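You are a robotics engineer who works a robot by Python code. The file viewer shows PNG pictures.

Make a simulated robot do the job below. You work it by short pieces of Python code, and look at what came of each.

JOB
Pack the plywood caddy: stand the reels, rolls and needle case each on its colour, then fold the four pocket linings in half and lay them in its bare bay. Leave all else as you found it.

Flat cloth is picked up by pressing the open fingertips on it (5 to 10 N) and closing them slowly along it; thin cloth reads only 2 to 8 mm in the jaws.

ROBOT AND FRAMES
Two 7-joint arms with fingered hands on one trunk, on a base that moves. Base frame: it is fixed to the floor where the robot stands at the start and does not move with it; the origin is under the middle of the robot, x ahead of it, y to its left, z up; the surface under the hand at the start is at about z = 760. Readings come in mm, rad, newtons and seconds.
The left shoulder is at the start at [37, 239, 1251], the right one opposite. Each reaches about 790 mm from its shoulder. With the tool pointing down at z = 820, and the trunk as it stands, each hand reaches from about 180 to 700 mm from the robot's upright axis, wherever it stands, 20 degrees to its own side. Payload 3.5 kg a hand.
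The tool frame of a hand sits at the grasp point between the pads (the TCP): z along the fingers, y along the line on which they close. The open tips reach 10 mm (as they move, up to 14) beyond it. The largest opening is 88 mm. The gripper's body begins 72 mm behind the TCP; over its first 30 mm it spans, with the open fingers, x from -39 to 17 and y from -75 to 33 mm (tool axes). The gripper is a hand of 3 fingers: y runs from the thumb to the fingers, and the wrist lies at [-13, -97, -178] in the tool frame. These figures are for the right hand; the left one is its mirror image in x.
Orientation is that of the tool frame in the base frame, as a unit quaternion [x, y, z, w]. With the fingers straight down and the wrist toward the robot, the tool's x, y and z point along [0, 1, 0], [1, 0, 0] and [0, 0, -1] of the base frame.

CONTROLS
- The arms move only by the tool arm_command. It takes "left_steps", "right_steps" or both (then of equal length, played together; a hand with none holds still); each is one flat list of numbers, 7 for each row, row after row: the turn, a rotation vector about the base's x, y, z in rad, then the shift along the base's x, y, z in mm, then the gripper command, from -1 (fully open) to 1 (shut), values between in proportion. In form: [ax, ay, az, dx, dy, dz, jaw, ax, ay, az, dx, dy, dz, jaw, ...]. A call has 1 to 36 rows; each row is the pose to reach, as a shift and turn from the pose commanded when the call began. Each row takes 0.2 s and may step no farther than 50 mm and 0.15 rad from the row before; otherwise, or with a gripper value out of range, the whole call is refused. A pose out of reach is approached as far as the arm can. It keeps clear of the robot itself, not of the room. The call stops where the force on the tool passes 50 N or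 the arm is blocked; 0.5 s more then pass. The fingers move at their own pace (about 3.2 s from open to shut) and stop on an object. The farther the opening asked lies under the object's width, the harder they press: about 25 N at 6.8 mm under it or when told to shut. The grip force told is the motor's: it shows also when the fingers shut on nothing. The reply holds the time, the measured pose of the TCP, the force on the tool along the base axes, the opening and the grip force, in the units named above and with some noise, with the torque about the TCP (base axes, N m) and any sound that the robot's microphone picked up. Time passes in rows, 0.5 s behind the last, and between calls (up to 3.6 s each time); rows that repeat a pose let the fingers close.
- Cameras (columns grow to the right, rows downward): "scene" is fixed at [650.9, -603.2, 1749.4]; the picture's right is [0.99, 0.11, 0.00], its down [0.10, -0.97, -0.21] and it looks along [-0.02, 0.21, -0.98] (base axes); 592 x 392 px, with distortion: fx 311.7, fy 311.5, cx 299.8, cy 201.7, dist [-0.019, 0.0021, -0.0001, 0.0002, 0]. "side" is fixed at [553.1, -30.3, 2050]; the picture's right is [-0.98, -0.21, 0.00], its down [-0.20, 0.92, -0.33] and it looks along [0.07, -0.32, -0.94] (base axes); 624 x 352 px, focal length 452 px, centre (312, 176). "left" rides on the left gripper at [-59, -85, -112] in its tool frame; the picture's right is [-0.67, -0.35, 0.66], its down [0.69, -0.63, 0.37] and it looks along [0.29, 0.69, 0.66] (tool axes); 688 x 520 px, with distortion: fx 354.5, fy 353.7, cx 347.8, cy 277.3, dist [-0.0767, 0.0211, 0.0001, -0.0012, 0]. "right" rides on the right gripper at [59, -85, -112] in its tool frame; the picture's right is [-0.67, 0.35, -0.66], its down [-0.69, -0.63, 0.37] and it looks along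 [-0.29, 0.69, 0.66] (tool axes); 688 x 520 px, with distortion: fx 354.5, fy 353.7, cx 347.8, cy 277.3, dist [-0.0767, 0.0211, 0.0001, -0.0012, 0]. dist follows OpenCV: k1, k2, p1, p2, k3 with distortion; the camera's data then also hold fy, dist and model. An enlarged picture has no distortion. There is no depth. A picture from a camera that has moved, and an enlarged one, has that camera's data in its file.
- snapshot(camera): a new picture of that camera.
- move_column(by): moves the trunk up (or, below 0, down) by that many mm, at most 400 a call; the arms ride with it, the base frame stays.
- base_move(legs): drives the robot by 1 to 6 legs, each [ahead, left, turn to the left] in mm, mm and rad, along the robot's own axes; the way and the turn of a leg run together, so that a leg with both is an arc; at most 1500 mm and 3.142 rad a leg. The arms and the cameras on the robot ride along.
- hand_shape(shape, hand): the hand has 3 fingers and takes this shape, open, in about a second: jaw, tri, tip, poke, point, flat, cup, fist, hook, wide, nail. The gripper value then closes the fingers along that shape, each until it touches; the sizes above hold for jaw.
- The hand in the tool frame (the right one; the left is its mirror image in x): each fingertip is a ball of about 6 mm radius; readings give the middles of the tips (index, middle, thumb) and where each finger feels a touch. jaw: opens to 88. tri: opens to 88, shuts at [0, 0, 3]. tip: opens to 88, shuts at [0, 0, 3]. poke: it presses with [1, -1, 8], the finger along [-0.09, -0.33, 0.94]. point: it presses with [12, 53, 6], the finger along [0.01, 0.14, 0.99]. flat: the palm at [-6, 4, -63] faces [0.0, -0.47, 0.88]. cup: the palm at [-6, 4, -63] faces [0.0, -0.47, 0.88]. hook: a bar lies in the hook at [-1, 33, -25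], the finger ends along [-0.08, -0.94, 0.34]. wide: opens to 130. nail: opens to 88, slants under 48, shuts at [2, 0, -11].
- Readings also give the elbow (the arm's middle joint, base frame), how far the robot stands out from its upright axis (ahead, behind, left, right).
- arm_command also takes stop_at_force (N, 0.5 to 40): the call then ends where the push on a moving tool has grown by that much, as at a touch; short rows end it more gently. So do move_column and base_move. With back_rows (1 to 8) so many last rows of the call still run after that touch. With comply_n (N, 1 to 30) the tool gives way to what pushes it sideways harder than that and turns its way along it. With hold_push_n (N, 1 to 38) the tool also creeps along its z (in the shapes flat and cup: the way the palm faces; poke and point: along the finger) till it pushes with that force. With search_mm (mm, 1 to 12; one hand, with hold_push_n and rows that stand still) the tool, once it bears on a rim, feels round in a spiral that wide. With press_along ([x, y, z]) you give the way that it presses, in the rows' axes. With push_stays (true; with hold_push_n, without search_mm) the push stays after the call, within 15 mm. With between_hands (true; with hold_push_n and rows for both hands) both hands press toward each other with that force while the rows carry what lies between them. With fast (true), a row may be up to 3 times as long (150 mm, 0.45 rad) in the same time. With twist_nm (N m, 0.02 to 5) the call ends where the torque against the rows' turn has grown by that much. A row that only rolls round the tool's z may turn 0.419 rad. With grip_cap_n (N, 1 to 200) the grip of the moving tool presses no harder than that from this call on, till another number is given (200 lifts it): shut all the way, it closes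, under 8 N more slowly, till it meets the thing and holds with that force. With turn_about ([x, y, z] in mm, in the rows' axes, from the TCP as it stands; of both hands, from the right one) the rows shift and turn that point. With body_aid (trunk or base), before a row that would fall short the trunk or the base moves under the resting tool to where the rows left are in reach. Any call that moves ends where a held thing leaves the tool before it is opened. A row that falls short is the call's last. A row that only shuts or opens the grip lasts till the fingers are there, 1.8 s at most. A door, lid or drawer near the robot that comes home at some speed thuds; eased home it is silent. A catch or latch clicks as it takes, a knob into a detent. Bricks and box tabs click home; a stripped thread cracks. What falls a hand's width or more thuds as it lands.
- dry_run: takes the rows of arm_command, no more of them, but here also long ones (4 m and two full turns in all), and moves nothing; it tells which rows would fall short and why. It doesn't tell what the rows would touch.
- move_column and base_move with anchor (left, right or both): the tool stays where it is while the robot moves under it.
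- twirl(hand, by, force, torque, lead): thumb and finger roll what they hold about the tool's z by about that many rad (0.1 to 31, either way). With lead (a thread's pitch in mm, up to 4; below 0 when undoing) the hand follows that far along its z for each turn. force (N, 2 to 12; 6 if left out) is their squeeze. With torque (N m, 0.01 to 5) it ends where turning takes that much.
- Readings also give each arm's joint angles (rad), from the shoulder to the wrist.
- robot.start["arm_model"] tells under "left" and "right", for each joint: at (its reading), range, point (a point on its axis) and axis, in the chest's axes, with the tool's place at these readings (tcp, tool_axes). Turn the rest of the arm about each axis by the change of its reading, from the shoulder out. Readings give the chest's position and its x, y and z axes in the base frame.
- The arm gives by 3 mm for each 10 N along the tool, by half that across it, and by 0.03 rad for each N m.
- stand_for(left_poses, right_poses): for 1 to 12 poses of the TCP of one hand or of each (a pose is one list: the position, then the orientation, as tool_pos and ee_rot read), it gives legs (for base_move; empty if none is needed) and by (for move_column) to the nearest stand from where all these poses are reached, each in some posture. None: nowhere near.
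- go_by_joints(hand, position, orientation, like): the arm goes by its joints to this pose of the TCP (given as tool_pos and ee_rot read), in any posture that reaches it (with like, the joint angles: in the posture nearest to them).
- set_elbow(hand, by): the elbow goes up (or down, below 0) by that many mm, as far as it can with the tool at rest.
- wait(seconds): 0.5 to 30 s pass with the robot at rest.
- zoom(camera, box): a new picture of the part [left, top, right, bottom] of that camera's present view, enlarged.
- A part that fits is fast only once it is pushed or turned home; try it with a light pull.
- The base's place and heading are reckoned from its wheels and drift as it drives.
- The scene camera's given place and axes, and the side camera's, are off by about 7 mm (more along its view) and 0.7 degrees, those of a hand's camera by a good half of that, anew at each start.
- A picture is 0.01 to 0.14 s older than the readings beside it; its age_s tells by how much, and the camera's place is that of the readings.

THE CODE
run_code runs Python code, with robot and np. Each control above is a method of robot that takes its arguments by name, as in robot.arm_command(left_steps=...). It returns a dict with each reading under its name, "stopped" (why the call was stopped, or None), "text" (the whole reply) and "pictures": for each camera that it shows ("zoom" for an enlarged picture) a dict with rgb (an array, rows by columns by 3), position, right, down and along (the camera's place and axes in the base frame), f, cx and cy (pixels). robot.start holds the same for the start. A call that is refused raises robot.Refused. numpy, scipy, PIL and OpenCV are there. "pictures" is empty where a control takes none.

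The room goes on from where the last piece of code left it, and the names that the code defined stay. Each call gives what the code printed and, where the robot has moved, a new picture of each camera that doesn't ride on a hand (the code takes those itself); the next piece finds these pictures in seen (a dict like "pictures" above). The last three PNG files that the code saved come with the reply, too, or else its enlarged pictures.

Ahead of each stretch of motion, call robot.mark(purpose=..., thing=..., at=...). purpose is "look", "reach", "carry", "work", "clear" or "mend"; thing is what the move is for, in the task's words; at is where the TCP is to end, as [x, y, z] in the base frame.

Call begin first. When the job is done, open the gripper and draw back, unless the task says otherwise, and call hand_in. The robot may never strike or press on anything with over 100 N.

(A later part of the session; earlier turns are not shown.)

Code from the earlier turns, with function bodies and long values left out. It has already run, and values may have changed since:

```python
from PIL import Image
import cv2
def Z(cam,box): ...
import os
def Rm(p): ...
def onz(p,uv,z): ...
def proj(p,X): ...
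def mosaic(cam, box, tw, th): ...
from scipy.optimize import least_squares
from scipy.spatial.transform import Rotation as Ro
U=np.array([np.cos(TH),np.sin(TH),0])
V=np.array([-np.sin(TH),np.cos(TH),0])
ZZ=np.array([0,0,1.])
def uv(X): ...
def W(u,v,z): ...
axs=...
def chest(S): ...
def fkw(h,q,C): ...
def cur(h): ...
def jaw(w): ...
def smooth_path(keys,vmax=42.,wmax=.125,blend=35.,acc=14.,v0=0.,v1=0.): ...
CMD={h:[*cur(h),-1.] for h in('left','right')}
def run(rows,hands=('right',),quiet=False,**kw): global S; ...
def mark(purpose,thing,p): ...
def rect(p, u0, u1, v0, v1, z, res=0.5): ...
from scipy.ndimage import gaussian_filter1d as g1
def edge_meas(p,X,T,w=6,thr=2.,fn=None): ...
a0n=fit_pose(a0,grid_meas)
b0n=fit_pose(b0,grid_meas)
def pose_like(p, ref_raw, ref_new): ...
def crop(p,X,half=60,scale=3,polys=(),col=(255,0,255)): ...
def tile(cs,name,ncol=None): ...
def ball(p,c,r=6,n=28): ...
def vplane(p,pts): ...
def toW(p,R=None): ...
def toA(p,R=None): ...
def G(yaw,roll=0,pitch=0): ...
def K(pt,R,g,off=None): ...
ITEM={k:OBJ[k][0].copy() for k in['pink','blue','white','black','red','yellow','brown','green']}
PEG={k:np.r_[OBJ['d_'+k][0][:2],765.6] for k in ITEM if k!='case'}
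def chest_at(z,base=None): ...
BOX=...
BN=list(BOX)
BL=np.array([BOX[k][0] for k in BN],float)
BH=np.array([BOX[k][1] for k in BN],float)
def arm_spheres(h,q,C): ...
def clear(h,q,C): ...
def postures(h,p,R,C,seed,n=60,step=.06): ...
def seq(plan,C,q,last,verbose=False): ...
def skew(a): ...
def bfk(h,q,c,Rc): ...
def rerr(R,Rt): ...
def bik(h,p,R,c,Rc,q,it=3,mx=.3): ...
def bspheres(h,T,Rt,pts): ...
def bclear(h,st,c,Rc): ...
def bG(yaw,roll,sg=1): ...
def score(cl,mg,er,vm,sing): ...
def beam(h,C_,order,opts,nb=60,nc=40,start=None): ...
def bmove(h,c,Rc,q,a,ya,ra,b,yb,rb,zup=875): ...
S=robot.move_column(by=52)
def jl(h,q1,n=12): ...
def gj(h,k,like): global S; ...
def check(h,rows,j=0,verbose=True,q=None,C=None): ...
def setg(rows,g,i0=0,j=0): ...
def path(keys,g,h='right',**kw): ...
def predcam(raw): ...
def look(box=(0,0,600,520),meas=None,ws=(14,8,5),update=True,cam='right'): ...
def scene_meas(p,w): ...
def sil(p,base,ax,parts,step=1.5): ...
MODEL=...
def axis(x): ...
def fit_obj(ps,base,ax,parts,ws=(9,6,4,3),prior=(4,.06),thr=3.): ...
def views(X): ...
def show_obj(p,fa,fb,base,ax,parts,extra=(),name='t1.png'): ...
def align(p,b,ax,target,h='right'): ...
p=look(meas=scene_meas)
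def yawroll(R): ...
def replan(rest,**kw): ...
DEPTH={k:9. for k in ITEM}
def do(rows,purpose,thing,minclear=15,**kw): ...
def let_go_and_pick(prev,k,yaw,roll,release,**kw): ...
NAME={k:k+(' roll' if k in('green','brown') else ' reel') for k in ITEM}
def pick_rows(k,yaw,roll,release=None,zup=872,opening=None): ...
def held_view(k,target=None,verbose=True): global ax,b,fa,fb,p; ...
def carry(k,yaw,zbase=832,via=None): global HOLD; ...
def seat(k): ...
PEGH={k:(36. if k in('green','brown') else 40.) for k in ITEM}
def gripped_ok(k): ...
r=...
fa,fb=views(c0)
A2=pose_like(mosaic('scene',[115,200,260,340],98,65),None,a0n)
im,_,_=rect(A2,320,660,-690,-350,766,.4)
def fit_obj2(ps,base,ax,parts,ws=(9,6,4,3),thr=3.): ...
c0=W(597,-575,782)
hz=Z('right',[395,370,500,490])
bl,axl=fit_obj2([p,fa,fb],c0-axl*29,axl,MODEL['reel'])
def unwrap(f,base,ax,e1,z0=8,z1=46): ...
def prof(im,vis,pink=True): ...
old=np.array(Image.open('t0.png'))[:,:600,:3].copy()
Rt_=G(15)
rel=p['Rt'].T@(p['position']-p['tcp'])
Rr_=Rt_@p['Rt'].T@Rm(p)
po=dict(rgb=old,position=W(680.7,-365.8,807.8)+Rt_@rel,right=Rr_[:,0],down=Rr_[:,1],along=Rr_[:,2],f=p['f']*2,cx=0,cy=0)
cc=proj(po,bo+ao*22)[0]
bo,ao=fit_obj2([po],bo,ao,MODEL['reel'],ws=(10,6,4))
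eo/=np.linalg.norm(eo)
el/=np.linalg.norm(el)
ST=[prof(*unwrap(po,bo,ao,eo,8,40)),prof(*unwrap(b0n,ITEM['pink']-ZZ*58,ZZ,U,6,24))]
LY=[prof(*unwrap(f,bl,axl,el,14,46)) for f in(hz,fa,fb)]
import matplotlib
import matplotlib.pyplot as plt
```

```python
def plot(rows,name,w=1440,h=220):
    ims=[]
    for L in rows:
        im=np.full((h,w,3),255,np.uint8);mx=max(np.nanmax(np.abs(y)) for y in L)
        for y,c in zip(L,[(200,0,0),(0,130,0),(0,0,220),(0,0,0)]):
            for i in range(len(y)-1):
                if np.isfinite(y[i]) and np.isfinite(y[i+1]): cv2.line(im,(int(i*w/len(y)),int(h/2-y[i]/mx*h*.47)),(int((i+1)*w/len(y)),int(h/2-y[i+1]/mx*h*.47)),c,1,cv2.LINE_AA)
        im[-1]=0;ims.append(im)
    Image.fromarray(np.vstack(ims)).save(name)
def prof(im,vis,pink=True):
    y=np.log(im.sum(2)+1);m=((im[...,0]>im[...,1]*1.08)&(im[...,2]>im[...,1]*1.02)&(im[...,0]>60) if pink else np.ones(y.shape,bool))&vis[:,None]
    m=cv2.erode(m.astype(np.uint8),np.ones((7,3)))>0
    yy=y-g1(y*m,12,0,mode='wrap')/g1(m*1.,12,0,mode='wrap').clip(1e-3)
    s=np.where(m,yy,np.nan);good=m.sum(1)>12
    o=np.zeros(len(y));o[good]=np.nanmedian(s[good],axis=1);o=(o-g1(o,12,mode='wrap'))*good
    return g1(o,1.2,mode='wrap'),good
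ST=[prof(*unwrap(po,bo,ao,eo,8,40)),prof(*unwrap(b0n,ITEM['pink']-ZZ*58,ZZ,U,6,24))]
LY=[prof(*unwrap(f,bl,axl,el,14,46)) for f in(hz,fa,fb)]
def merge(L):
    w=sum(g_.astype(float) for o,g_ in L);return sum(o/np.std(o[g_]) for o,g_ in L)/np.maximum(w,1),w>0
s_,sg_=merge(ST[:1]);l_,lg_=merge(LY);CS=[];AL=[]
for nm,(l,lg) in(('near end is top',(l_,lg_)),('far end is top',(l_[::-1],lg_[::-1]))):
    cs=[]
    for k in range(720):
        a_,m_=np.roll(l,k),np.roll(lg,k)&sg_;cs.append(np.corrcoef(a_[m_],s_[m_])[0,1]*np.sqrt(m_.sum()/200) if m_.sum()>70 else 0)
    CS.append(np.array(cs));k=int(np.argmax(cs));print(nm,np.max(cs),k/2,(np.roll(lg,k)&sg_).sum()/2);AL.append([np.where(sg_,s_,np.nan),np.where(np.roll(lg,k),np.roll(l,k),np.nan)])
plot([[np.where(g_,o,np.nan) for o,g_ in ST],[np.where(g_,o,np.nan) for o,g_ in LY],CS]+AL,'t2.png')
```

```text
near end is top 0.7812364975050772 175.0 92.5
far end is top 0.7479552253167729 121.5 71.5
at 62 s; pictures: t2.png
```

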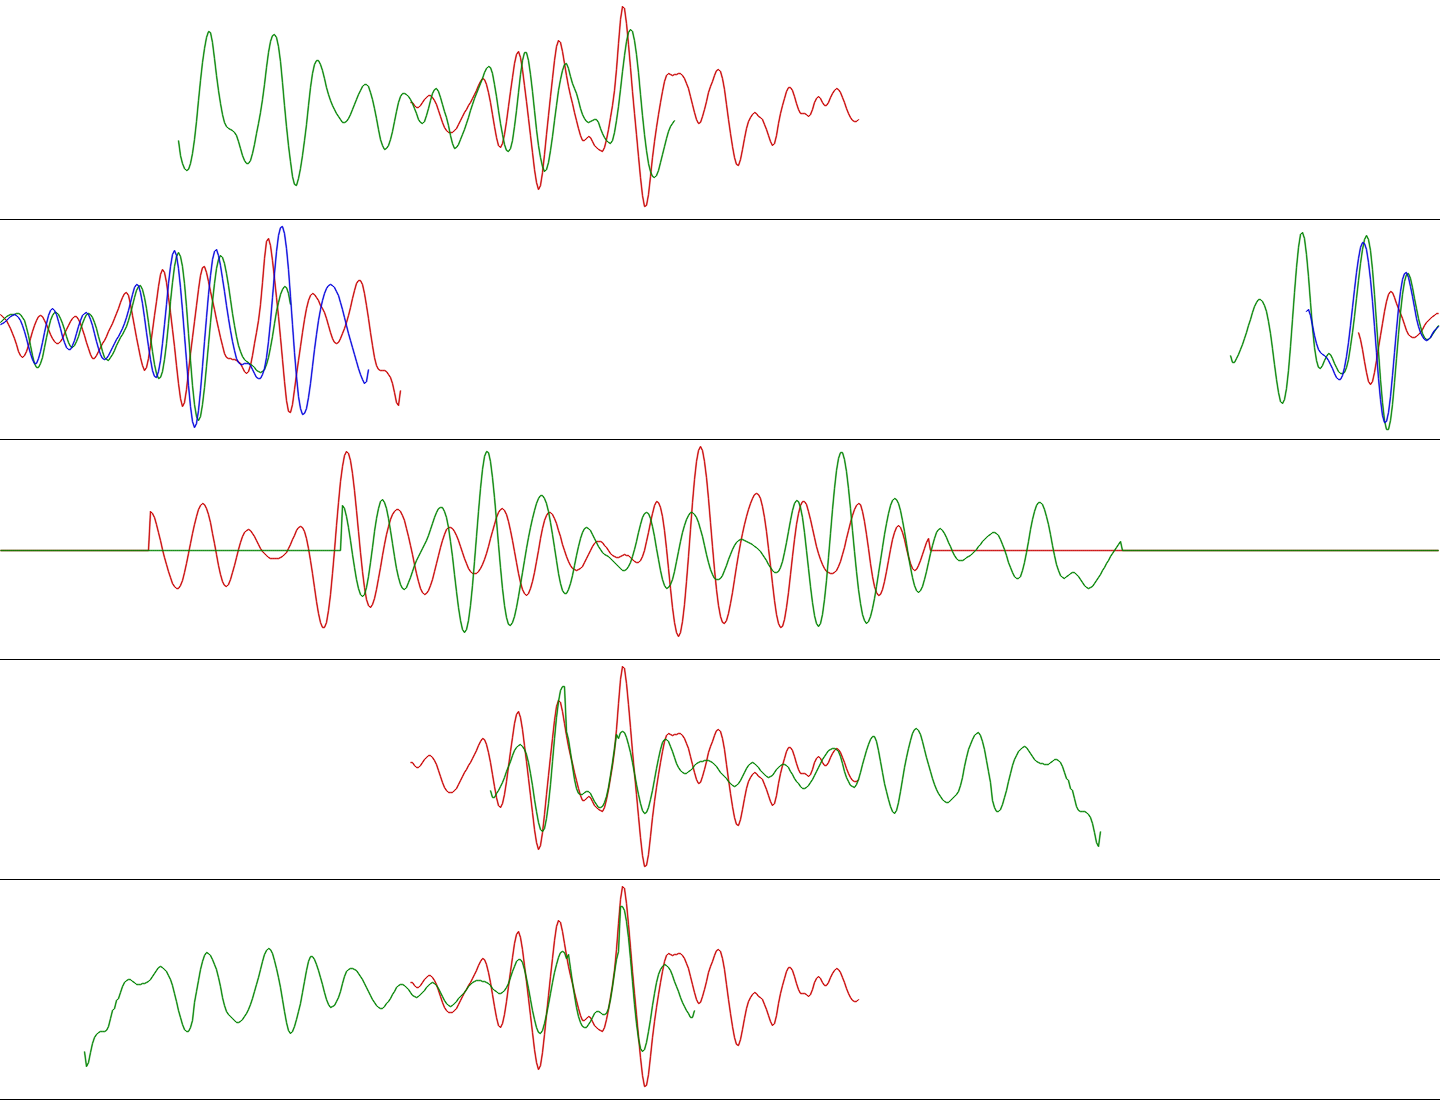

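```python
for i,(s_,sg_) in enumerate(ST):
  for j,(l_,lg_) in enumerate(LY):
    o=[]
    for l,lg in((l_,lg_),(l_[::-1],lg_[::-1])):
        cs=[]
        for k in range(720):
            a_,m_=np.roll(l,k),np.roll(lg,k)&sg_;cs.append(np.corrcoef(a_[m_],s_[m_])[0,1] if m_.sum()>170 else 0)
        o.append(round(max(cs),2))
    print(i,j,'near/far',o)
axh=axl.copy();axh[2]=0;axh/=np.linalg.norm(axh);cm=bl+axl*29;cm[2]=781.9
yawl=np.degrees(np.arctan2(-axh@V,-axh@U))-90;print(yawl,uv(cm))
def plan_pink(r0,yawp,dep=17):
    Rg=G(yawl,r0);gp=cm+axh*(29-dep);offp=np.array([-.5,-.3,3.0])
    keys=[K(W(535,-530,868),G(-35,20),0,offp),K(gp+ZZ*58+axh*8,Rg,0,offp),K(gp,Rg,0,offp)]
    rows=path(keys,jaw(52),blend=30,vmax=38,acc=11);c1=check('right',rows)
    Rp=G(yawp,r0-90);sv=CMD['right'];CMD['right']=list(keys[-1]);top=PEG['pink']+ZZ*(58-dep)
    k2=[K(gp+ZZ*62+axh*6,Rg,1,offp),K(W(530,-520,885),G((yawl+yawp)/2,r0-45),1,offp),K(top+ZZ*66,Rp,1,offp),K(top+ZZ*47,Rp,1,offp),K(top,Rp,1,offp)]
    rows2=path(k2,1.,blend=25,vmax=36,acc=10);CMD['right']=sv;c2=check('right',rows2,q=c1['q'])
    return rows,rows2
for r0,yp in((48,30),(48,45),(48,60),(55,45)):
    print(r0,yp);rows,rows2=plan_pink(r0,yp)
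```

```text
0 0 near/far [np.float64(0.93), np.float64(0.73)]
0 1 near/far [np.float64(0.89), np.float64(0.46)]
0 2 near/far [np.float64(0.35), np.float64(0.74)]
1 0 near/far [np.float64(0.92), np.float64(0.88)]
1 1 near/far [np.float64(0.93), np.float64(0.86)]
1 2 near/far [np.float64(0.95), np.float64(0.89)]
-84.48793950884189 [ 597.3 -576.2  781.9]
48 30
right rows 21 clear -17 margin 0.38 err 0.0 v 0.12 sing 1.35 end [-0.3, 0.26, 1.33, 2.01, 0.71, -1.28, 1.82] elbow [ 190.2 -390.7  787.5]
right rows 27 clear -12 margin 0.02 err 24.7 v 0.15 sing 1.25 end [-0.6, 0.1, 1.24, 2.49, 1.19, -1.32, -0.37] elbow [  94.6 -396.2  836. ]
48 45
right rows 21 clear -17 margin 0.38 err 0.0 v 0.12 sing 1.35 end [-0.3, 0.26, 1.33, 2.01, 0.71, -1.28, 1.82] elbow [ 190.2 -390.7  787.5]
right rows 29 clear -12 margin 0.09 err 0.0 v 0.15 sing 1.26 end [-0.53, 0.07, 1.39, 2.38, 1.58, -1.4, -0.79] elbow [ 102.3 -384.2  820. ]
48 60
right rows 21 clear -17 margin 0.38 err 0.0 v 0.12 sing 1.35 end [-0.3, 0.26, 1.33, 2.01, 0.71, -1.28, 1.82] elbow [ 190.2 -390.7  787.5]
right rows 30 clear -12 margin 0.23 err 0.0 v 0.14 sing 1.25 end [-0.48, 0.12, 1.49, 2.25, 1.92, -1.59, -1.05] elbow [ 119.2 -389.5  813.9]
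55 45
right rows 22 clear -22 margin 0.38 err 0.0 v 0.12 sing 1.35 end [-0.2, 0.18, 1.41, 2.0, 0.69, -1.14, 1.69] elbow [ 193.4 -361.2  767.1]
right rows 29 clear -20 margin 0.15 err 0.0 v 0.13 sing 1.28 end [-0.52, 0.15, 1.43, 2.33, 1.7, -1.55, -0.65] elbow [ 118.7 -401.   824.3]
at 62 s; pictures: none, as the robot has not moved
```

```python
def set_boxes(**kw):
    global BN,BL,BH
    BOX.update(kw);BN=list(BOX);BL=np.array([BOX[k][0] for k in BN],float);BH=np.array([BOX[k][1] for k in BN],float)
set_boxes(pegs=([405,-490,757],[620,-380,806]),case=([358,-448,757],[383,-423,831]),items=([680,-605,757],[870,-365,816]),yel=([875,-200,757],[912,-163,816]))
offp=np.array([-.3,-.3,3.0])
def pink_keys(r0,yawp,dep=17):
    Rg=G(yawl,r0);gp=cm+axh*(29-dep);Rp=G(yawp,r0-90);top=PEG['pink']+ZZ*(58-dep)
    return K(gp+ZZ*62+axh*14,Rg,0,offp),K(gp,Rg,0,offp),[K(gp+ZZ*62+axh*6,Rg,1,offp),K(W(530,-520,885),G((yawl+yawp)/2,r0-45),1,offp),K(top+ZZ*66,Rp,1,offp),K(top+ZZ*47,Rp,1,offp),K(top,Rp,1,offp)]
C=chest(S)
for r0,yp in((45,50),(50,50)):
    kp,kg,k2=pink_keys(r0,yp)
    ps=postures('right',kp[0],kp[1],C,[-0.3,0.26,1.33,2.01,0.71,-1.28,1.82])
    for q in ps[::4]:
        el=uv(fkw('right',q,C)[2][3])
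        if not 860<el[2]<1060 or el[1]>-300: continue
        print(r0,np.round(q,2).tolist(),el)
        c1=check('right',smooth_path([[kp],[kg]]),q=q);c2=check('right',smooth_path([[kg]]+[[k] for k in k2],blend=25),q=c1['q'])
```

```text
45 [-1.12, 0.66, 1.01, 2.08, 0.76, -1.04, 2.62] [ 148.3 -504.1 1023.7]
right rows 4 clear 22 margin 0.06 err 0.0 v 0.06 sing 1.21 end [-0.95, 0.65, 0.87, 1.99, 0.58, -1.02, 2.63] elbow [ 164.3 -501.6  971.3]
right rows 28 clear 0 margin 0.02 err 15.7 v 0.20 sing 1.18 end [-0.79, 0.12, 1.2, 2.35, 1.58, -1.03, -0.98] elbow [  66.4 -415.2  883.6]
45 [-0.99, 0.59, 1.07, 2.09, 0.81, -1.13, 2.48] [ 142.5 -497.6  982.4]
right rows 4 clear 22 margin 0.18 err 0.0 v 0.07 sing 1.29 end [-0.84, 0.56, 0.93, 1.99, 0.63, -1.08, 2.47] elbow [ 157.5 -489.2  934.4]
right rows 28 clear 0 margin 0.02 err 12.5 v 0.19 sing 1.20 end [-0.79, 0.12, 1.2, 2.35, 1.58, -1.03, -0.98] elbow [  66.4 -415.2  883.6]
45 [-0.86, 0.52, 1.14, 2.09, 0.86, -1.23, 2.34] [ 142.9 -486.6  939.8]
right rows 4 clear 22 margin 0.31 err 0.0 v 0.07 sing 1.36 end [-0.72, 0.48, 1.01, 2.0, 0.67, -1.14, 2.31] elbow [ 156.3 -472.7  896.9]
right rows 28 clear 0 margin 0.02 err 8.5 v 0.18 sing 1.20 end [-0.79, 0.12, 1.2, 2.35, 1.58, -1.03, -0.98] elbow [  66.4 -415.2  883.6]
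45 [-0.72, 0.46, 1.22, 2.1, 0.89, -1.33, 2.21] [ 150.4 -471.3  898. ]
right rows 4 clear 22 margin 0.43 err 0.0 v 0.07 sing 1.42 end [-0.6, 0.41, 1.1, 2.0, 0.7, -1.21, 2.16] elbow [ 161.3 -452.3  860.6]
right rows 28 clear 0 margin 0.02 err 4.1 v 0.18 sing 1.20 end [-0.79, 0.12, 1.2, 2.35, 1.58, -1.03, -0.98] elbow [  66.4 -415.2  883.6]
50 [-1.12, 0.63, 0.98, 2.09, 0.62, -0.95, 2.71] [ 140.2 -501.4 1019.9]
right rows 4 clear 14 margin 0.06 err 0.0 v 0.06 sing 1.24 end [-0.94, 0.62, 0.84, 1.99, 0.44, -0.93, 2.71] elbow [ 155.9 -497.9  965. ]
right rows 28 clear 8 margin 0.02 err 30.0 v 0.24 sing 1.21 end [-0.76, 0.17, 1.25, 2.32, 1.67, -1.15, -0.89] elbow [  78.6 -423.7  881.8]
50 [-1.02, 0.56, 1.03, 2.1, 0.68, -1.01, 2.56] [ 133.8 -495.   984.5]
right rows 4 clear 14 margin 0.16 err 0.0 v 0.06 sing 1.31 end [-0.85, 0.54, 0.9, 1.99, 0.5, -0.97, 2.55] elbow [ 149.2 -486.4  933.4]
right rows 28 clear 8 margin 0.02 err 25.3 v 0.23 sing 1.22 end [-0.76, 0.17, 1.25, 2.32, 1.67, -1.15, -0.89] elbow [  78.6 -423.7  881.8]
50 [-0.89, 0.49, 1.1, 2.1, 0.74, -1.09, 2.41] [ 132.2 -484.3  944.7]
right rows 4 clear 14 margin 0.28 err 0.0 v 0.07 sing 1.38 end [-0.75, 0.46, 0.98, 2.0, 0.55, -1.01, 2.38] elbow [ 146.8 -470.5  898.8]
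right rows 28 clear 8 margin 0.02 err 18.5 v 0.21 sing 1.22 end [-0.76, 0.17, 1.25, 2.32, 1.67, -1.15, -0.89] elbow [  78.6 -423.7  881.8]
50 [-0.76, 0.43, 1.17, 2.1, 0.79, -1.17, 2.27] [ 136.8 -469.8  904.8]
right rows 4 clear 14 margin 0.41 err 0.0 v 0.07 sing 1.45 end [-0.63, 0.38, 1.06, 2.0, 0.6, -1.06, 2.22] elbow [ 149.8 -451.2  864.7]
right rows 28 clear 8 margin 0.02 err 10.2 v 0.18 sing 1.22 end [-0.76, 0.17, 1.25, 2.32, 1.67, -1.15, -0.89] elbow [  78.6 -423.7  881.8]
50 [-0.62, 0.37, 1.26, 2.11, 0.83, -1.27, 2.13] [ 148.1 -451.7  866.4]
right rows 4 clear 8 margin 0.42 err 0.0 v 0.07 sing 1.50 end [-0.51, 0.32, 1.16, 2.0, 0.64, -1.12, 2.06] elbow [ 158.6 -428.9  832.3]
right rows 28 clear 8 margin 0.02 err 4.3 v 0.15 sing 1.22 end [-0.76, 0.17, 1.25, 2.32, 1.67, -1.15, -0.89] elbow [  78.6 -423.7  881.8]
at 62 s; pictures: none, as the robot has not moved
```

```python
def pink_keys(r0,yawp,dep=16):
    Rg=G(yawl,r0);gp=cm+axh*(29-dep);Rp=G(yawp,r0-90);top=PEG['pink']+ZZ*(58-dep)
    return K(gp+ZZ*66+axh*14,Rg,0,offp),K(gp,Rg,0,offp),[K(gp+ZZ*66+axh*6,Rg,1,offp),K(W(555,-540,880),G(-10,5),1,offp),K(W(510,-480,878),G(yawp-25,r0-82),1,offp),K(top+ZZ*60,Rp,1,offp),K(top+ZZ*47,Rp,1,offp),K(top,Rp,1,offp)]
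for r0,yp in((46,75),(46,90),(50,82)):
    kp,kg,k2=pink_keys(r0,yp)
    ps=postures('right',kp[0],kp[1],C,[-0.3,0.26,1.33,2.01,0.71,-1.28,1.82])
    q=min(ps,key=lambda q:abs(fkw('right',q,C)[2][3][2]-905)+1e3*(uv(fkw('right',q,C)[2][3])[1]>-300))
    print(r0,yp,np.round(q,2).tolist())
    c1=check('right',smooth_path([[kp],[kg]]),q=q);c2=check('right',smooth_path([[kg]]+[[k] for k in k2],blend=25),q=c1['q'])
jl('right',q)
```

```text
46 75 [-0.76, 0.46, 1.21, 2.1, 0.88, -1.29, 2.24]
right rows 4 clear 20 margin 0.42 err 0.0 v 0.07 sing 1.42 end [-0.63, 0.41, 1.08, 2.0, 0.67, -1.17, 2.19] elbow [ 156.8 -455.   866.7]
right rows 31 clear 30 margin 0.02 err 4.4 v 0.18 sing 1.13 end [-0.72, 0.22, 1.33, 2.1, 2.2, -1.41, -1.45] elbow [  96.7 -432.1  875.7]
46 90 [-0.76, 0.46, 1.21, 2.1, 0.88, -1.29, 2.24]
right rows 4 clear 20 margin 0.42 err 0.0 v 0.07 sing 1.42 end [-0.63, 0.41, 1.08, 2.0, 0.67, -1.17, 2.19] elbow [ 156.8 -455.   866.7]
right rows 33 clear 30 margin 0.02 err 4.4 v 0.18 sing 1.13 end [-0.66, 0.31, 1.37, 1.94, 2.45, -1.72, -1.55] elbow [ 126.5 -446.1  871.7]
50 82 [-0.77, 0.43, 1.18, 2.11, 0.81, -1.18, 2.27]
right rows 4 clear 14 margin 0.40 err 0.0 v 0.07 sing 1.45 end [-0.63, 0.38, 1.06, 2.0, 0.6, -1.06, 2.21] elbow [ 148.9 -450.7  864.6]
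right rows 32 clear 23 margin 0.02 err 11.1 v 0.21 sing 1.12 end [-0.69, 0.3, 1.35, 2.01, 2.33, -1.61, -1.41] elbow [ 118.3 -446.   877.8]
[ 494.3 -457.2  870.1] z-axis [0.0, -0.02, -1.0] elbow [ 151.  -483.3  923.8] clear 130
[ 500.9 -466.4  862.3] z-axis [-0.02, 0.03, -1.0] elbow [ 149.7 -482.3  922.3] clear 127
[ 508.1 -476.1  855.3] z-axis [-0.01, 0.09, -1.0] elbow [ 148.4 -481.2  920.8] clear 125
[ 515.9 -486.4  849.5] z-axis [0.03, 0.13, -0.99] elbow [ 147.1 -480.2  919.3] clear 121
[ 524.  -497.4  844.8] z-axis [0.09, 0.17, -0.98] elbow [ 145.7 -479.1  917.8] clear 115
[ 532.2 -508.8  841.4] z-axis [0.17, 0.2, -0.97] elbow [ 144.4 -477.9  916.3] clear 110
[ 540.2 -520.6  839.5] z-axis [0.26, 0.21, -0.94] elbow [ 143.  -476.8  914.8] clear 104
[ 547.8 -532.5  839.1] z-axis [0.36, 0.2, -0.91] elbow [ 141.7 -475.6  913.3] clear 98
[ 554.8 -544.2  840.2] z-axis [0.47, 0.19, -0.86] elbow [ 140.3 -474.4  911.7] clear 93
[ 561.2 -555.2  842.8] z-axis [0.57, 0.15, -0.8] elbow [ 138.9 -473.2  910.3] clear 87
[ 566.8 -565.3  846.8] z-axis [0.67, 0.12, -0.73] elbow [ 137.5 -472.   908.8] clear 82
[ 571.5 -574.   851.9] z-axis [0.76, 0.07, -0.64] elbow [ 136.  -470.7  907.3] clear 76
at 62 s; pictures: none, as the robot has not moved
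```

```python
kp,kg,k2=pink_keys(46,78)
ps=postures('right',kp[0],kp[1],C,[-0.3,0.26,1.33,2.01,0.71,-1.28,1.82])
q=min(ps,key=lambda q:abs(fkw('right',q,C)[2][3][2]-895)+1e3*(uv(fkw('right',q,C)[2][3])[1]>-300))
mark('mend','pink reel',kp[0])
run([[(CMD['right'][0]+W(6,-8,4),CMD['right'][1],jaw(54))]],quiet=True)
gj('right',kp,q)
p=look(meas=scene_meas);fa,fb=views(c0)
bl,axl=fit_obj2([p,fb],bl,axl,MODEL['reel'],ws=(6,4,3))
t=np.array(S['right_fingertips'])@p['Rt'].T+p['tcp'];print(uv(t))
tile([crop(p,c0+ZZ*25,300,1.5,[sil(p,bl,axl,MODEL['reel'],3)[0]]+[ball(p,x) for x in t])],'t1.png')
```

```text
t=65.2 stopped=None
 right tcp(uvz) [ 571.2 -574.3  852.5] cmd [ 571.6 -574.   852. ] F(uvz) [-0.8  1.7  0.1] gap 53.5 grip 0.0 elbow [ 147.6 -470.5  894. ] q [-0.714, 0.436, 1.243, 2.117, 0.897, -1.325, 2.203] tips [[5.6, 33.7, 4.3], [-9.4, 32.2, 3.0], [0.1, -34.2, 2.0]]
 n 284 med 0.08 sd [0.26, 0.32, 0.22]
 cam err vs map [0.1 0.7 0.8] [0.27, 0.23, -0.24]
 tcp world [ 567.3 -578.5  850.9] offset [-3.9 -4.2 -1.6] map said [ 568.1 -579.5  850.7]
 base [ 626.2 -572.8  781. ] axis [-0.995, -0.092, 0.026] inl 245 280
[[ 577.3 -611.4  851.8]
 [ 565.9 -610.9  841.9]
 [ 565.7 -544.3  849.7]]
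at 65 s; pictures: scene, side, t1.png
```

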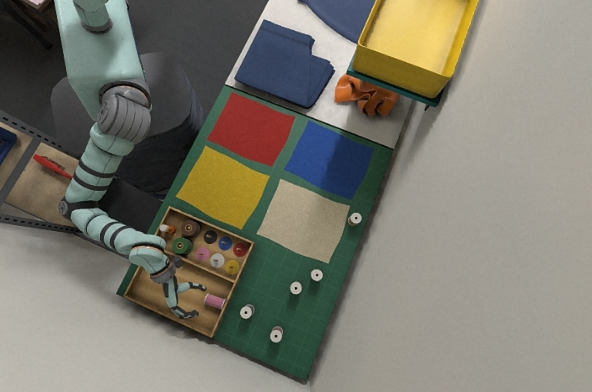

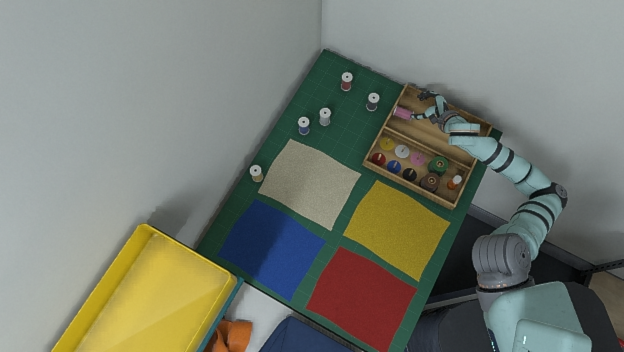

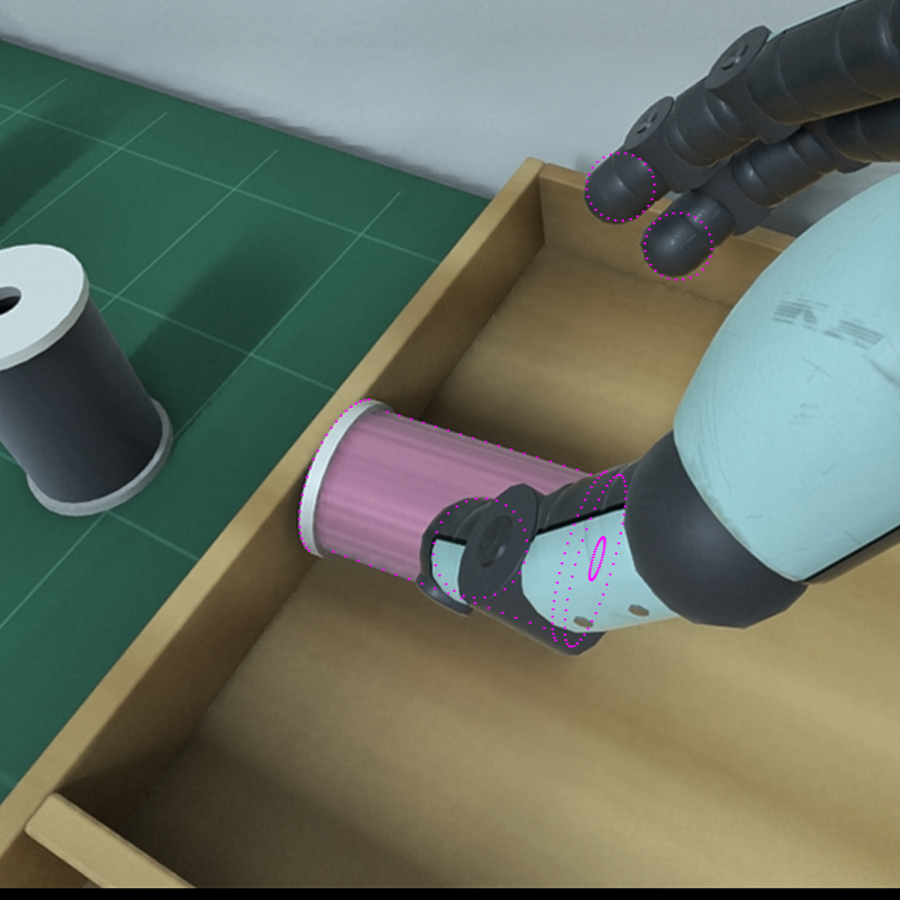

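```python
cm=bl+axl*29
kp,kg,k2=pink_keys(46,78)
rows=path([kg],jaw(54),vmax=24,acc=7)+[[(kg[0],kg[1],1.)]]
ck=check('right',rows);mark('mend','pink reel',kg[0]);r=run(rows,grip_cap_n=6)
def inhand(bb,aa):
    t=np.array(S['right_fingertips']);bt=p['Rt'].T@(bb-p['tcp']);at=p['Rt'].T@aa
    d=t-bt;al=d@at;rad=np.linalg.norm(d-np.outer(al,at),axis=1);c=bt+at*((np.array([0,0,3])-bt)@at)
    print(' tips along axis',al,'radial',rad,'axis at',c)
p=look(meas=scene_meas);fa,fb=views(c0)
bl,axl=fit_obj2([p,fa,fb],bl,axl,MODEL['reel'],ws=(9,6,4,3));inhand(bl,axl)
tile([crop(f,c0,h,300/h,[sil(f,bl,axl,MODEL['reel'],3)[0]]) for f,h in((p,170),(fa,85),(fb,85))],'t1.png')
```

```text
right rows 7 clear 19 margin 0.41 err 0.0 v 0.05 sing 1.43 end [-0.58, 0.39, 1.11, 2.0, 0.68, -1.19, 2.14] elbow [ 160.3 -447.6  854.5]
t=69.0 stopped=None
 right tcp(uvz) [ 586.2 -573.1  786.4] cmd [ 586.4 -572.9  785.7] F(uvz) [-0.7 -1.4  2.3] gap 22.8 grip 6.0 elbow [ 159.7 -448.1  853. ] q [-0.581, 0.38, 1.122, 2.014, 0.691, -1.197, 2.131] tips [[4.6, 15.3, 3.8], [-9.2, 16.0, 3.3], [-0.5, -21.7, 2.9]]
  >> right_touch: [[3.6, 12.1, 3.9], [-8.2, 10.5, 1.6], [0.2, -16.9, 3.0]]
  >> right joints allow a turn about the tool's z of: [0.873, -5.934]
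 n 209 med 0.07 sd [0.28, 0.26, 0.19]
 cam err vs map [1.  0.1 0.2] [0.27, 0.25, -0.29]
 tcp world [ 582.3 -577.   784.4] offset [-3.8 -3.9 -2. ] map said [ 582.3 -577.4  784.8]
 base [ 626.1 -571.1  780.4] axis [-0.995, -0.095, 0.021] inl 411 495
 tips along axis [38.4 48.1 42.3] radial [17.5 18.7 20. ] axis at [-0.7 -1.7  3.7]
at 69 s; pictures: scene, side, t1.png
```

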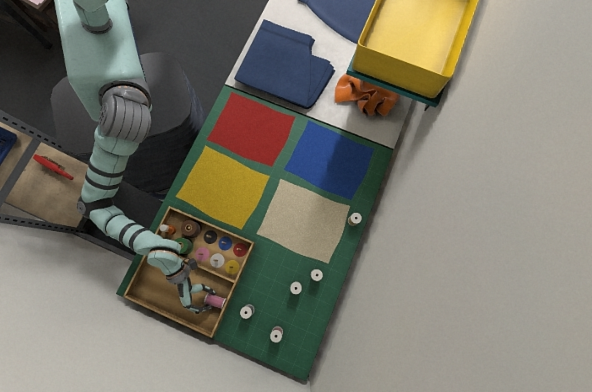

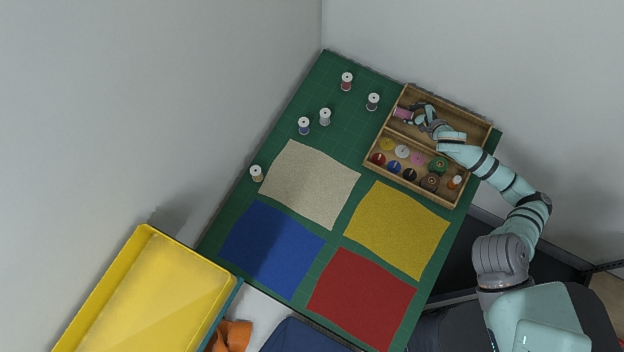

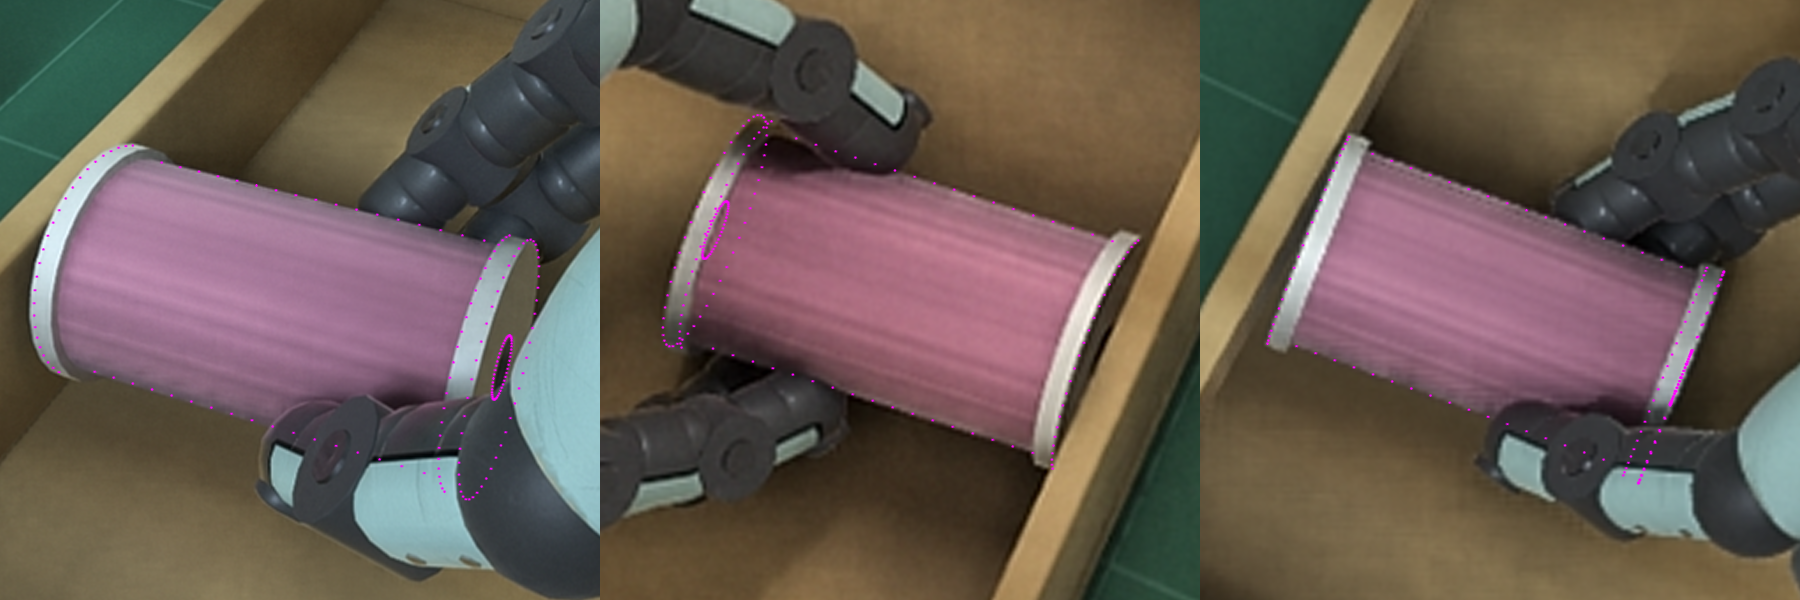

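```python
bt=p['Rt'].T@(bl-p['tcp']);at=p['Rt'].T@axl
k_=(CMD['right'][0]+ZZ*24+axh*5,CMD['right'][1],1.)
mark('mend','pink reel',k_[0]);r=run(path([k_],1.,vmax=8,acc=3))
p=look(meas=scene_meas);bl=p['tcp']+p['Rt']@bt;axl=p['Rt']@at;c0=bl+axl*29;fa,fb=views(c0)
bl,axl=fit_obj2([p,fa,fb],bl,axl,MODEL['reel'],ws=(12,8,5,3));inhand(bl,axl)
print('in-hand change',p['Rt'].T@(bl-p['tcp'])-bt,np.degrees(np.arccos(at@(p['Rt'].T@axl))))
tile([crop(f,c0,h,300/h,[sil(f,bl,axl,MODEL['reel'],3)[0]]) for f,h in((p,170),(fa,85),(fb,85))],'t1.png')
```

```text
t=70.4 stopped=None
 right tcp(uvz) [ 581.5 -573.6  809.4] cmd [ 581.4 -573.4  809.7] F(uvz) [ 0.7 -0.4 -1.2] gap 22.4 grip 6.0 elbow [ 156.6 -455.2  865. ] q [-0.62, 0.398, 1.166, 2.054, 0.764, -1.251, 2.149] tips [[4.6, 15.3, 3.8], [-9.2, 16.0, 3.3], [-0.5, -21.7, 2.9]]
  >> right_touch: [[3.9, 12.8, 4.4], [-8.6, 13.1, 2.4], [-0.6, -17.1, 3.7]]
  >> right joints allow a turn about the tool's z of: [0.873, -5.934]
 n 236 med 0.07 sd [0.25, 0.28, 0.19]
 cam err vs map [ 0.9 -0.6  0.8] [0.28, 0.26, -0.27]
 tcp world [ 577.7 -577.7  807.6] offset [-3.8 -4.1 -1.8] map said [ 577.7 -577.5  807.4]
 base [ 621.1 -570.8  802.8] axis [-0.994, -0.107, 0.031] inl 432 509
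 tips along axis [38.4 48.1 41.9] radial [18.1 19.  19.5] axis at [-1.  -2.2  3.9]
in-hand change [-0.7 -1.   0.4] 0.8822016687900235
at 70 s; pictures: scene, side, t1.png
```

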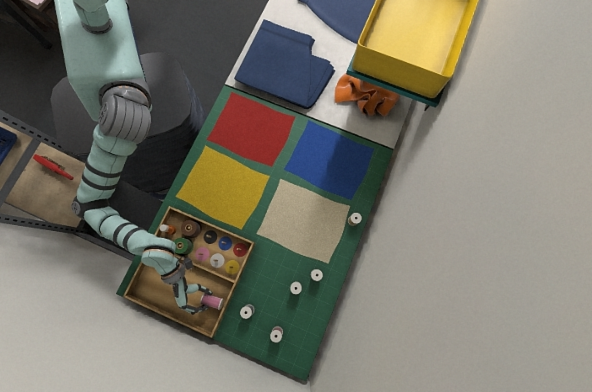

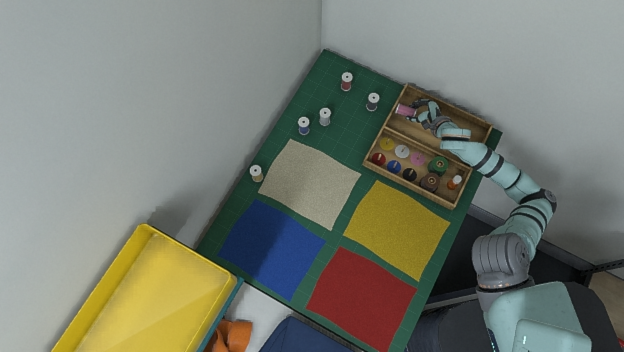

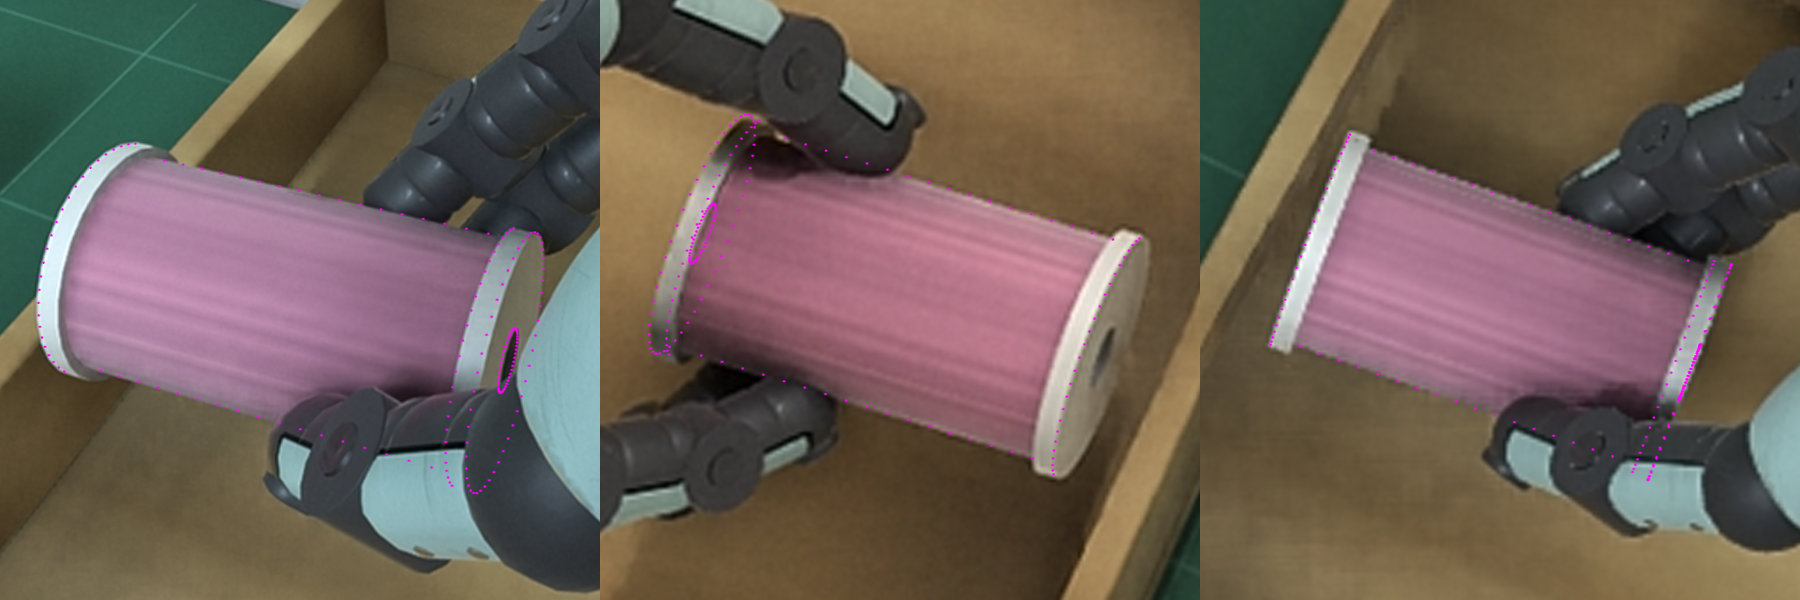

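```python
bt=p['Rt'].T@(bl-p['tcp']);at=p['Rt'].T@axl
def KB(pt,R,bt,at):
    rv=np.cross(R@at,ZZ);R=Ro.from_rotvec(rv).as_matrix()@R
    return K(pt,R,1.,bt)
kk=[K(W(576,-574,850),G(-75,36),1,offp),K(W(560,-560,862),G(-15,0),1,offp),K(W(530,-520,866),G(45,-34),1,offp),KB(PEG['pink']+ZZ*54,G(76,-44),bt,at),KB(PEG['pink']+ZZ*47,G(76,-44),bt,at)]
rows=path(kk,1.,blend=40,vmax=30,wmax=.12,acc=7)
lo=[uv(toW(row[0][0]+row[0][1]@bt)) for row in rows];print(np.array(lo)[::3])
r=do(rows,'mend','pink reel')
if r and not r['stopped']:
    p=look(meas=scene_meas);b=p['tcp']+p['Rt']@bt;ax=p['Rt']@at;fa,fb=views(b)
    b,ax=fit_obj([p,fa,fb],b,ax,MODEL['reel'],ws=(12,8,5,3));inhand(b,ax);print(' base minus peg',uv(b-PEG['pink']))
    show_obj(p,fa,fb,b,ax,MODEL['reel'],[np.array([PEG['pink'],PEG['pink']+ZZ*40])])
```

```text
[[ 620.5 -569.4  807. ]
 [ 614.4 -560.2  837.7]
 [ 602.4 -547.3  836.4]
 [ 587.5 -538.2  832.9]
 [ 570.8 -533.4  830.6]
 [ 554.9 -528.6  828. ]
 [ 541.5 -523.9  825.4]
 [ 530.7 -520.5  824.2]
 [ 519.4 -509.4  823.4]
 [ 501.  -476.8  820.5]
 [ 494.3 -464.5  812.6]]
right rows 31 clear 44 margin 0.07 err 0.0 v 0.15 sing 1.11 end [-0.82, 0.31, 1.39, 2.11, 2.33, -1.41, -1.36] elbow [  98.1 -455.9  914.6]
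t=77.1 stopped=None
 right tcp(uvz) [ 495.4 -457.3  858.3] cmd [ 495.2 -457.6  858.5] F(uvz) [-0.3 -1.8  0. ] gap 23.4 grip 6.3 elbow [ 118.  -444.8  875. ] q [-0.675, 0.288, 1.499, 2.119, 2.32, -1.616, -1.225] tips [[4.6, 15.3, 3.8], [-10.1, 16.2, 3.0], [0.2, -20.5, 2.1]]
  >> right_touch: [[3.8, 12.2, 3.8], [-8.5, 11.6, 1.8], [-1.0, -17.4, 2.9]]
  >> right joints allow a turn about the tool's z of: [1.571, -2.443]
 n 463 med 0.17 sd [0.13, 0.09, 0.09]
 cam err vs map [ 1.  -0.2 -0.2] [0.23, -0.06, -0.29]
 tcp world [ 493.1 -462.   856.7] offset [-2.3 -4.7 -1.6] map said [ 491.8 -461.3  856.5]
 obj base [ 494.  -464.   812.4] tilt deg [ 0.8 -0.2] inliers 445 / 510 sd [0.09, 0.05, 0.03]
 tips along axis [38.7 49.3 42.2] radial [17.3 19.2 18.8] axis at [ 0.  -1.7  2.9]
 base minus peg [-0.3  0.5 46.8]
at 77 s; pictures: scene, side, t1.png
```

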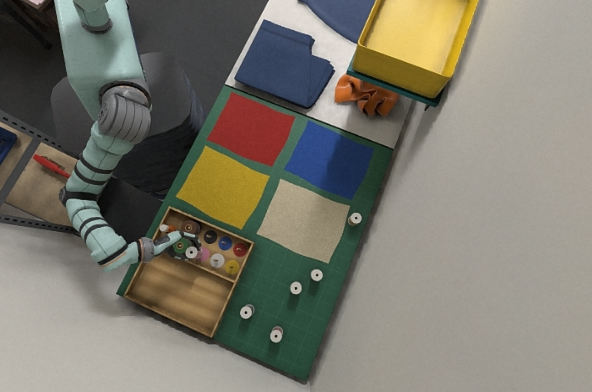

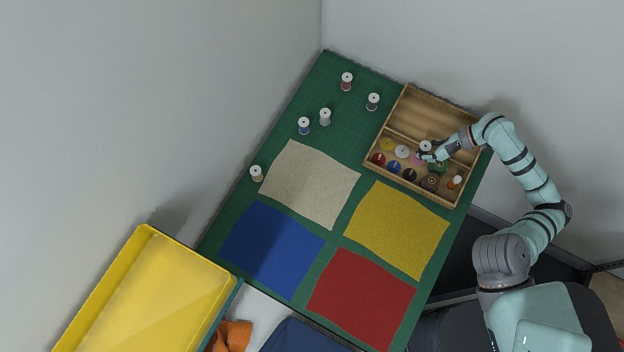

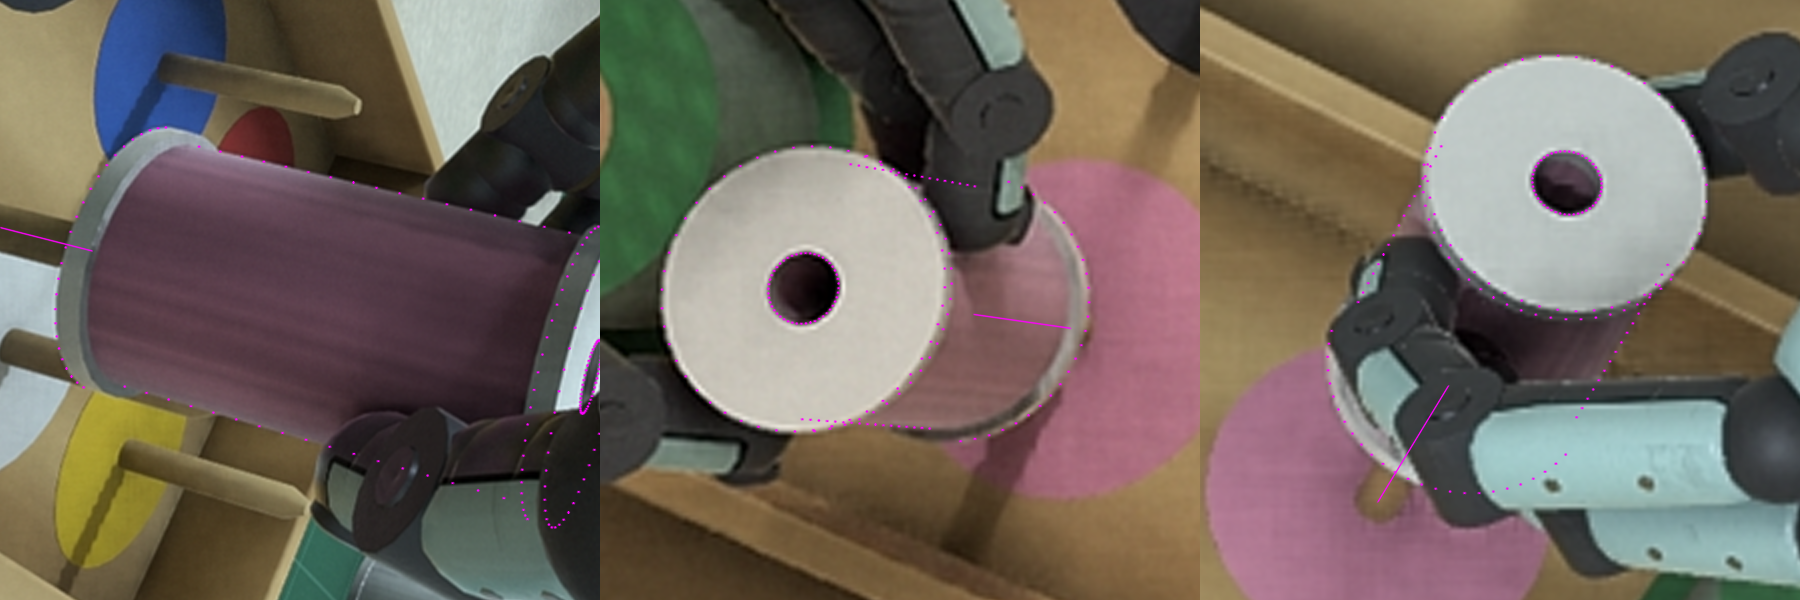

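```python
def held_view(k,target=None,fresh=False):
    global p,b,ax,fa,fb,HOLD
    p=look(meas=scene_meas);kind='reel'
    if fresh: base,a_=ITEM[k]-ZZ*58,ZZ
    else: base,a_=p['tcp']+p['Rt']@HOLD[0],p['Rt']@HOLD[1]
    fa,fb=views(base);b,ax=fit_obj([p,fa,fb],base,a_,MODEL[kind],ws=(11,7,4,3));inhand(b,ax)
    HOLD=(p['Rt'].T@(b-p['tcp']),p['Rt'].T@ax)
    show_obj(p,fa,fb,b,ax,MODEL[kind],[np.array([PEG[k],PEG[k]+ZZ*40])] if target else [])
    if target: print(' base minus peg',uv(b-PEG[k]))
HOLD=(p['Rt'].T@(b-p['tcp']),p['Rt'].T@ax)
def seat(k,purpose='carry'):
    lag=cur('right')[0]-CMD['right'][0]
    k1=align(p,b,ax,PEG[k]+ZZ*(PEGH[k]+3));k2=align(p,b,ax,PEG[k]-ZZ*.6)
    k1=(k1[0]+.5*lag,)+k1[1:];k2=(k2[0]+.5*lag,)+k2[1:]
    rows=path([k1],1.,vmax=4,wmax=.02,acc=4)
    rows+=[[(k1[0]+(k2[0]-k1[0])*t,k2[1],1.)] for t in np.linspace(0,1,11)[1:]]
    r=do(rows,purpose,NAME[k],stop_at_force=5,minclear=8)
    if r: held_view(k,True)
    return r
r=seat('pink','mend')
```

```text
right rows 12 clear 33 margin 0.40 err 0.0 v 0.01 sing 1.59 end [-0.57, 0.2, 1.44, 2.08, 2.22, -1.63, -1.33] elbow [ 118.6 -417.5  841.2]
t=80.0 stopped=None
 right tcp(uvz) [ 494.3 -457.5  811. ] cmd [ 495.  -457.8  811. ] F(uvz) [-2.2 -0.8  3.8] gap 23.4 grip 6.2 elbow [ 115.9 -420.4  844. ] q [-0.59, 0.202, 1.438, 2.093, 2.229, -1.621, -1.335] tips [[4.6, 15.3, 3.8], [-10.1, 16.2, 3.0], [0.2, -20.5, 2.1]]
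  >> right_touch: [[3.8, 11.8, 4.6], [-8.5, 10.9, 1.9], [-0.9, -17.0, 3.0]]
  >> right joints allow a turn about the tool's z of: [1.222, -2.618]
 n 256 med 0.24 sd [0.15, 0.13, 0.14]
 cam err vs map [-0.3  0.2 -0.4] [0.28, -0.04, -0.24]
 tcp world [ 492.  -462.4  809.3] offset [-2.3 -4.9 -1.7] map said [ 492.  -462.2  809.4]
 obj base [ 493.7 -464.5  765.5] tilt deg [0.2 0.1] inliers 400 / 461 sd [0.15, 0.08, 0.04]
 tips along axis [38.2 48.8 41.7] radial [17.1 19.  19. ] axis at [-0.2 -1.5  3.1]
 base minus peg [-0.6 -0.  -0.1]
at 80 s; pictures: scene, side, t1.png
```

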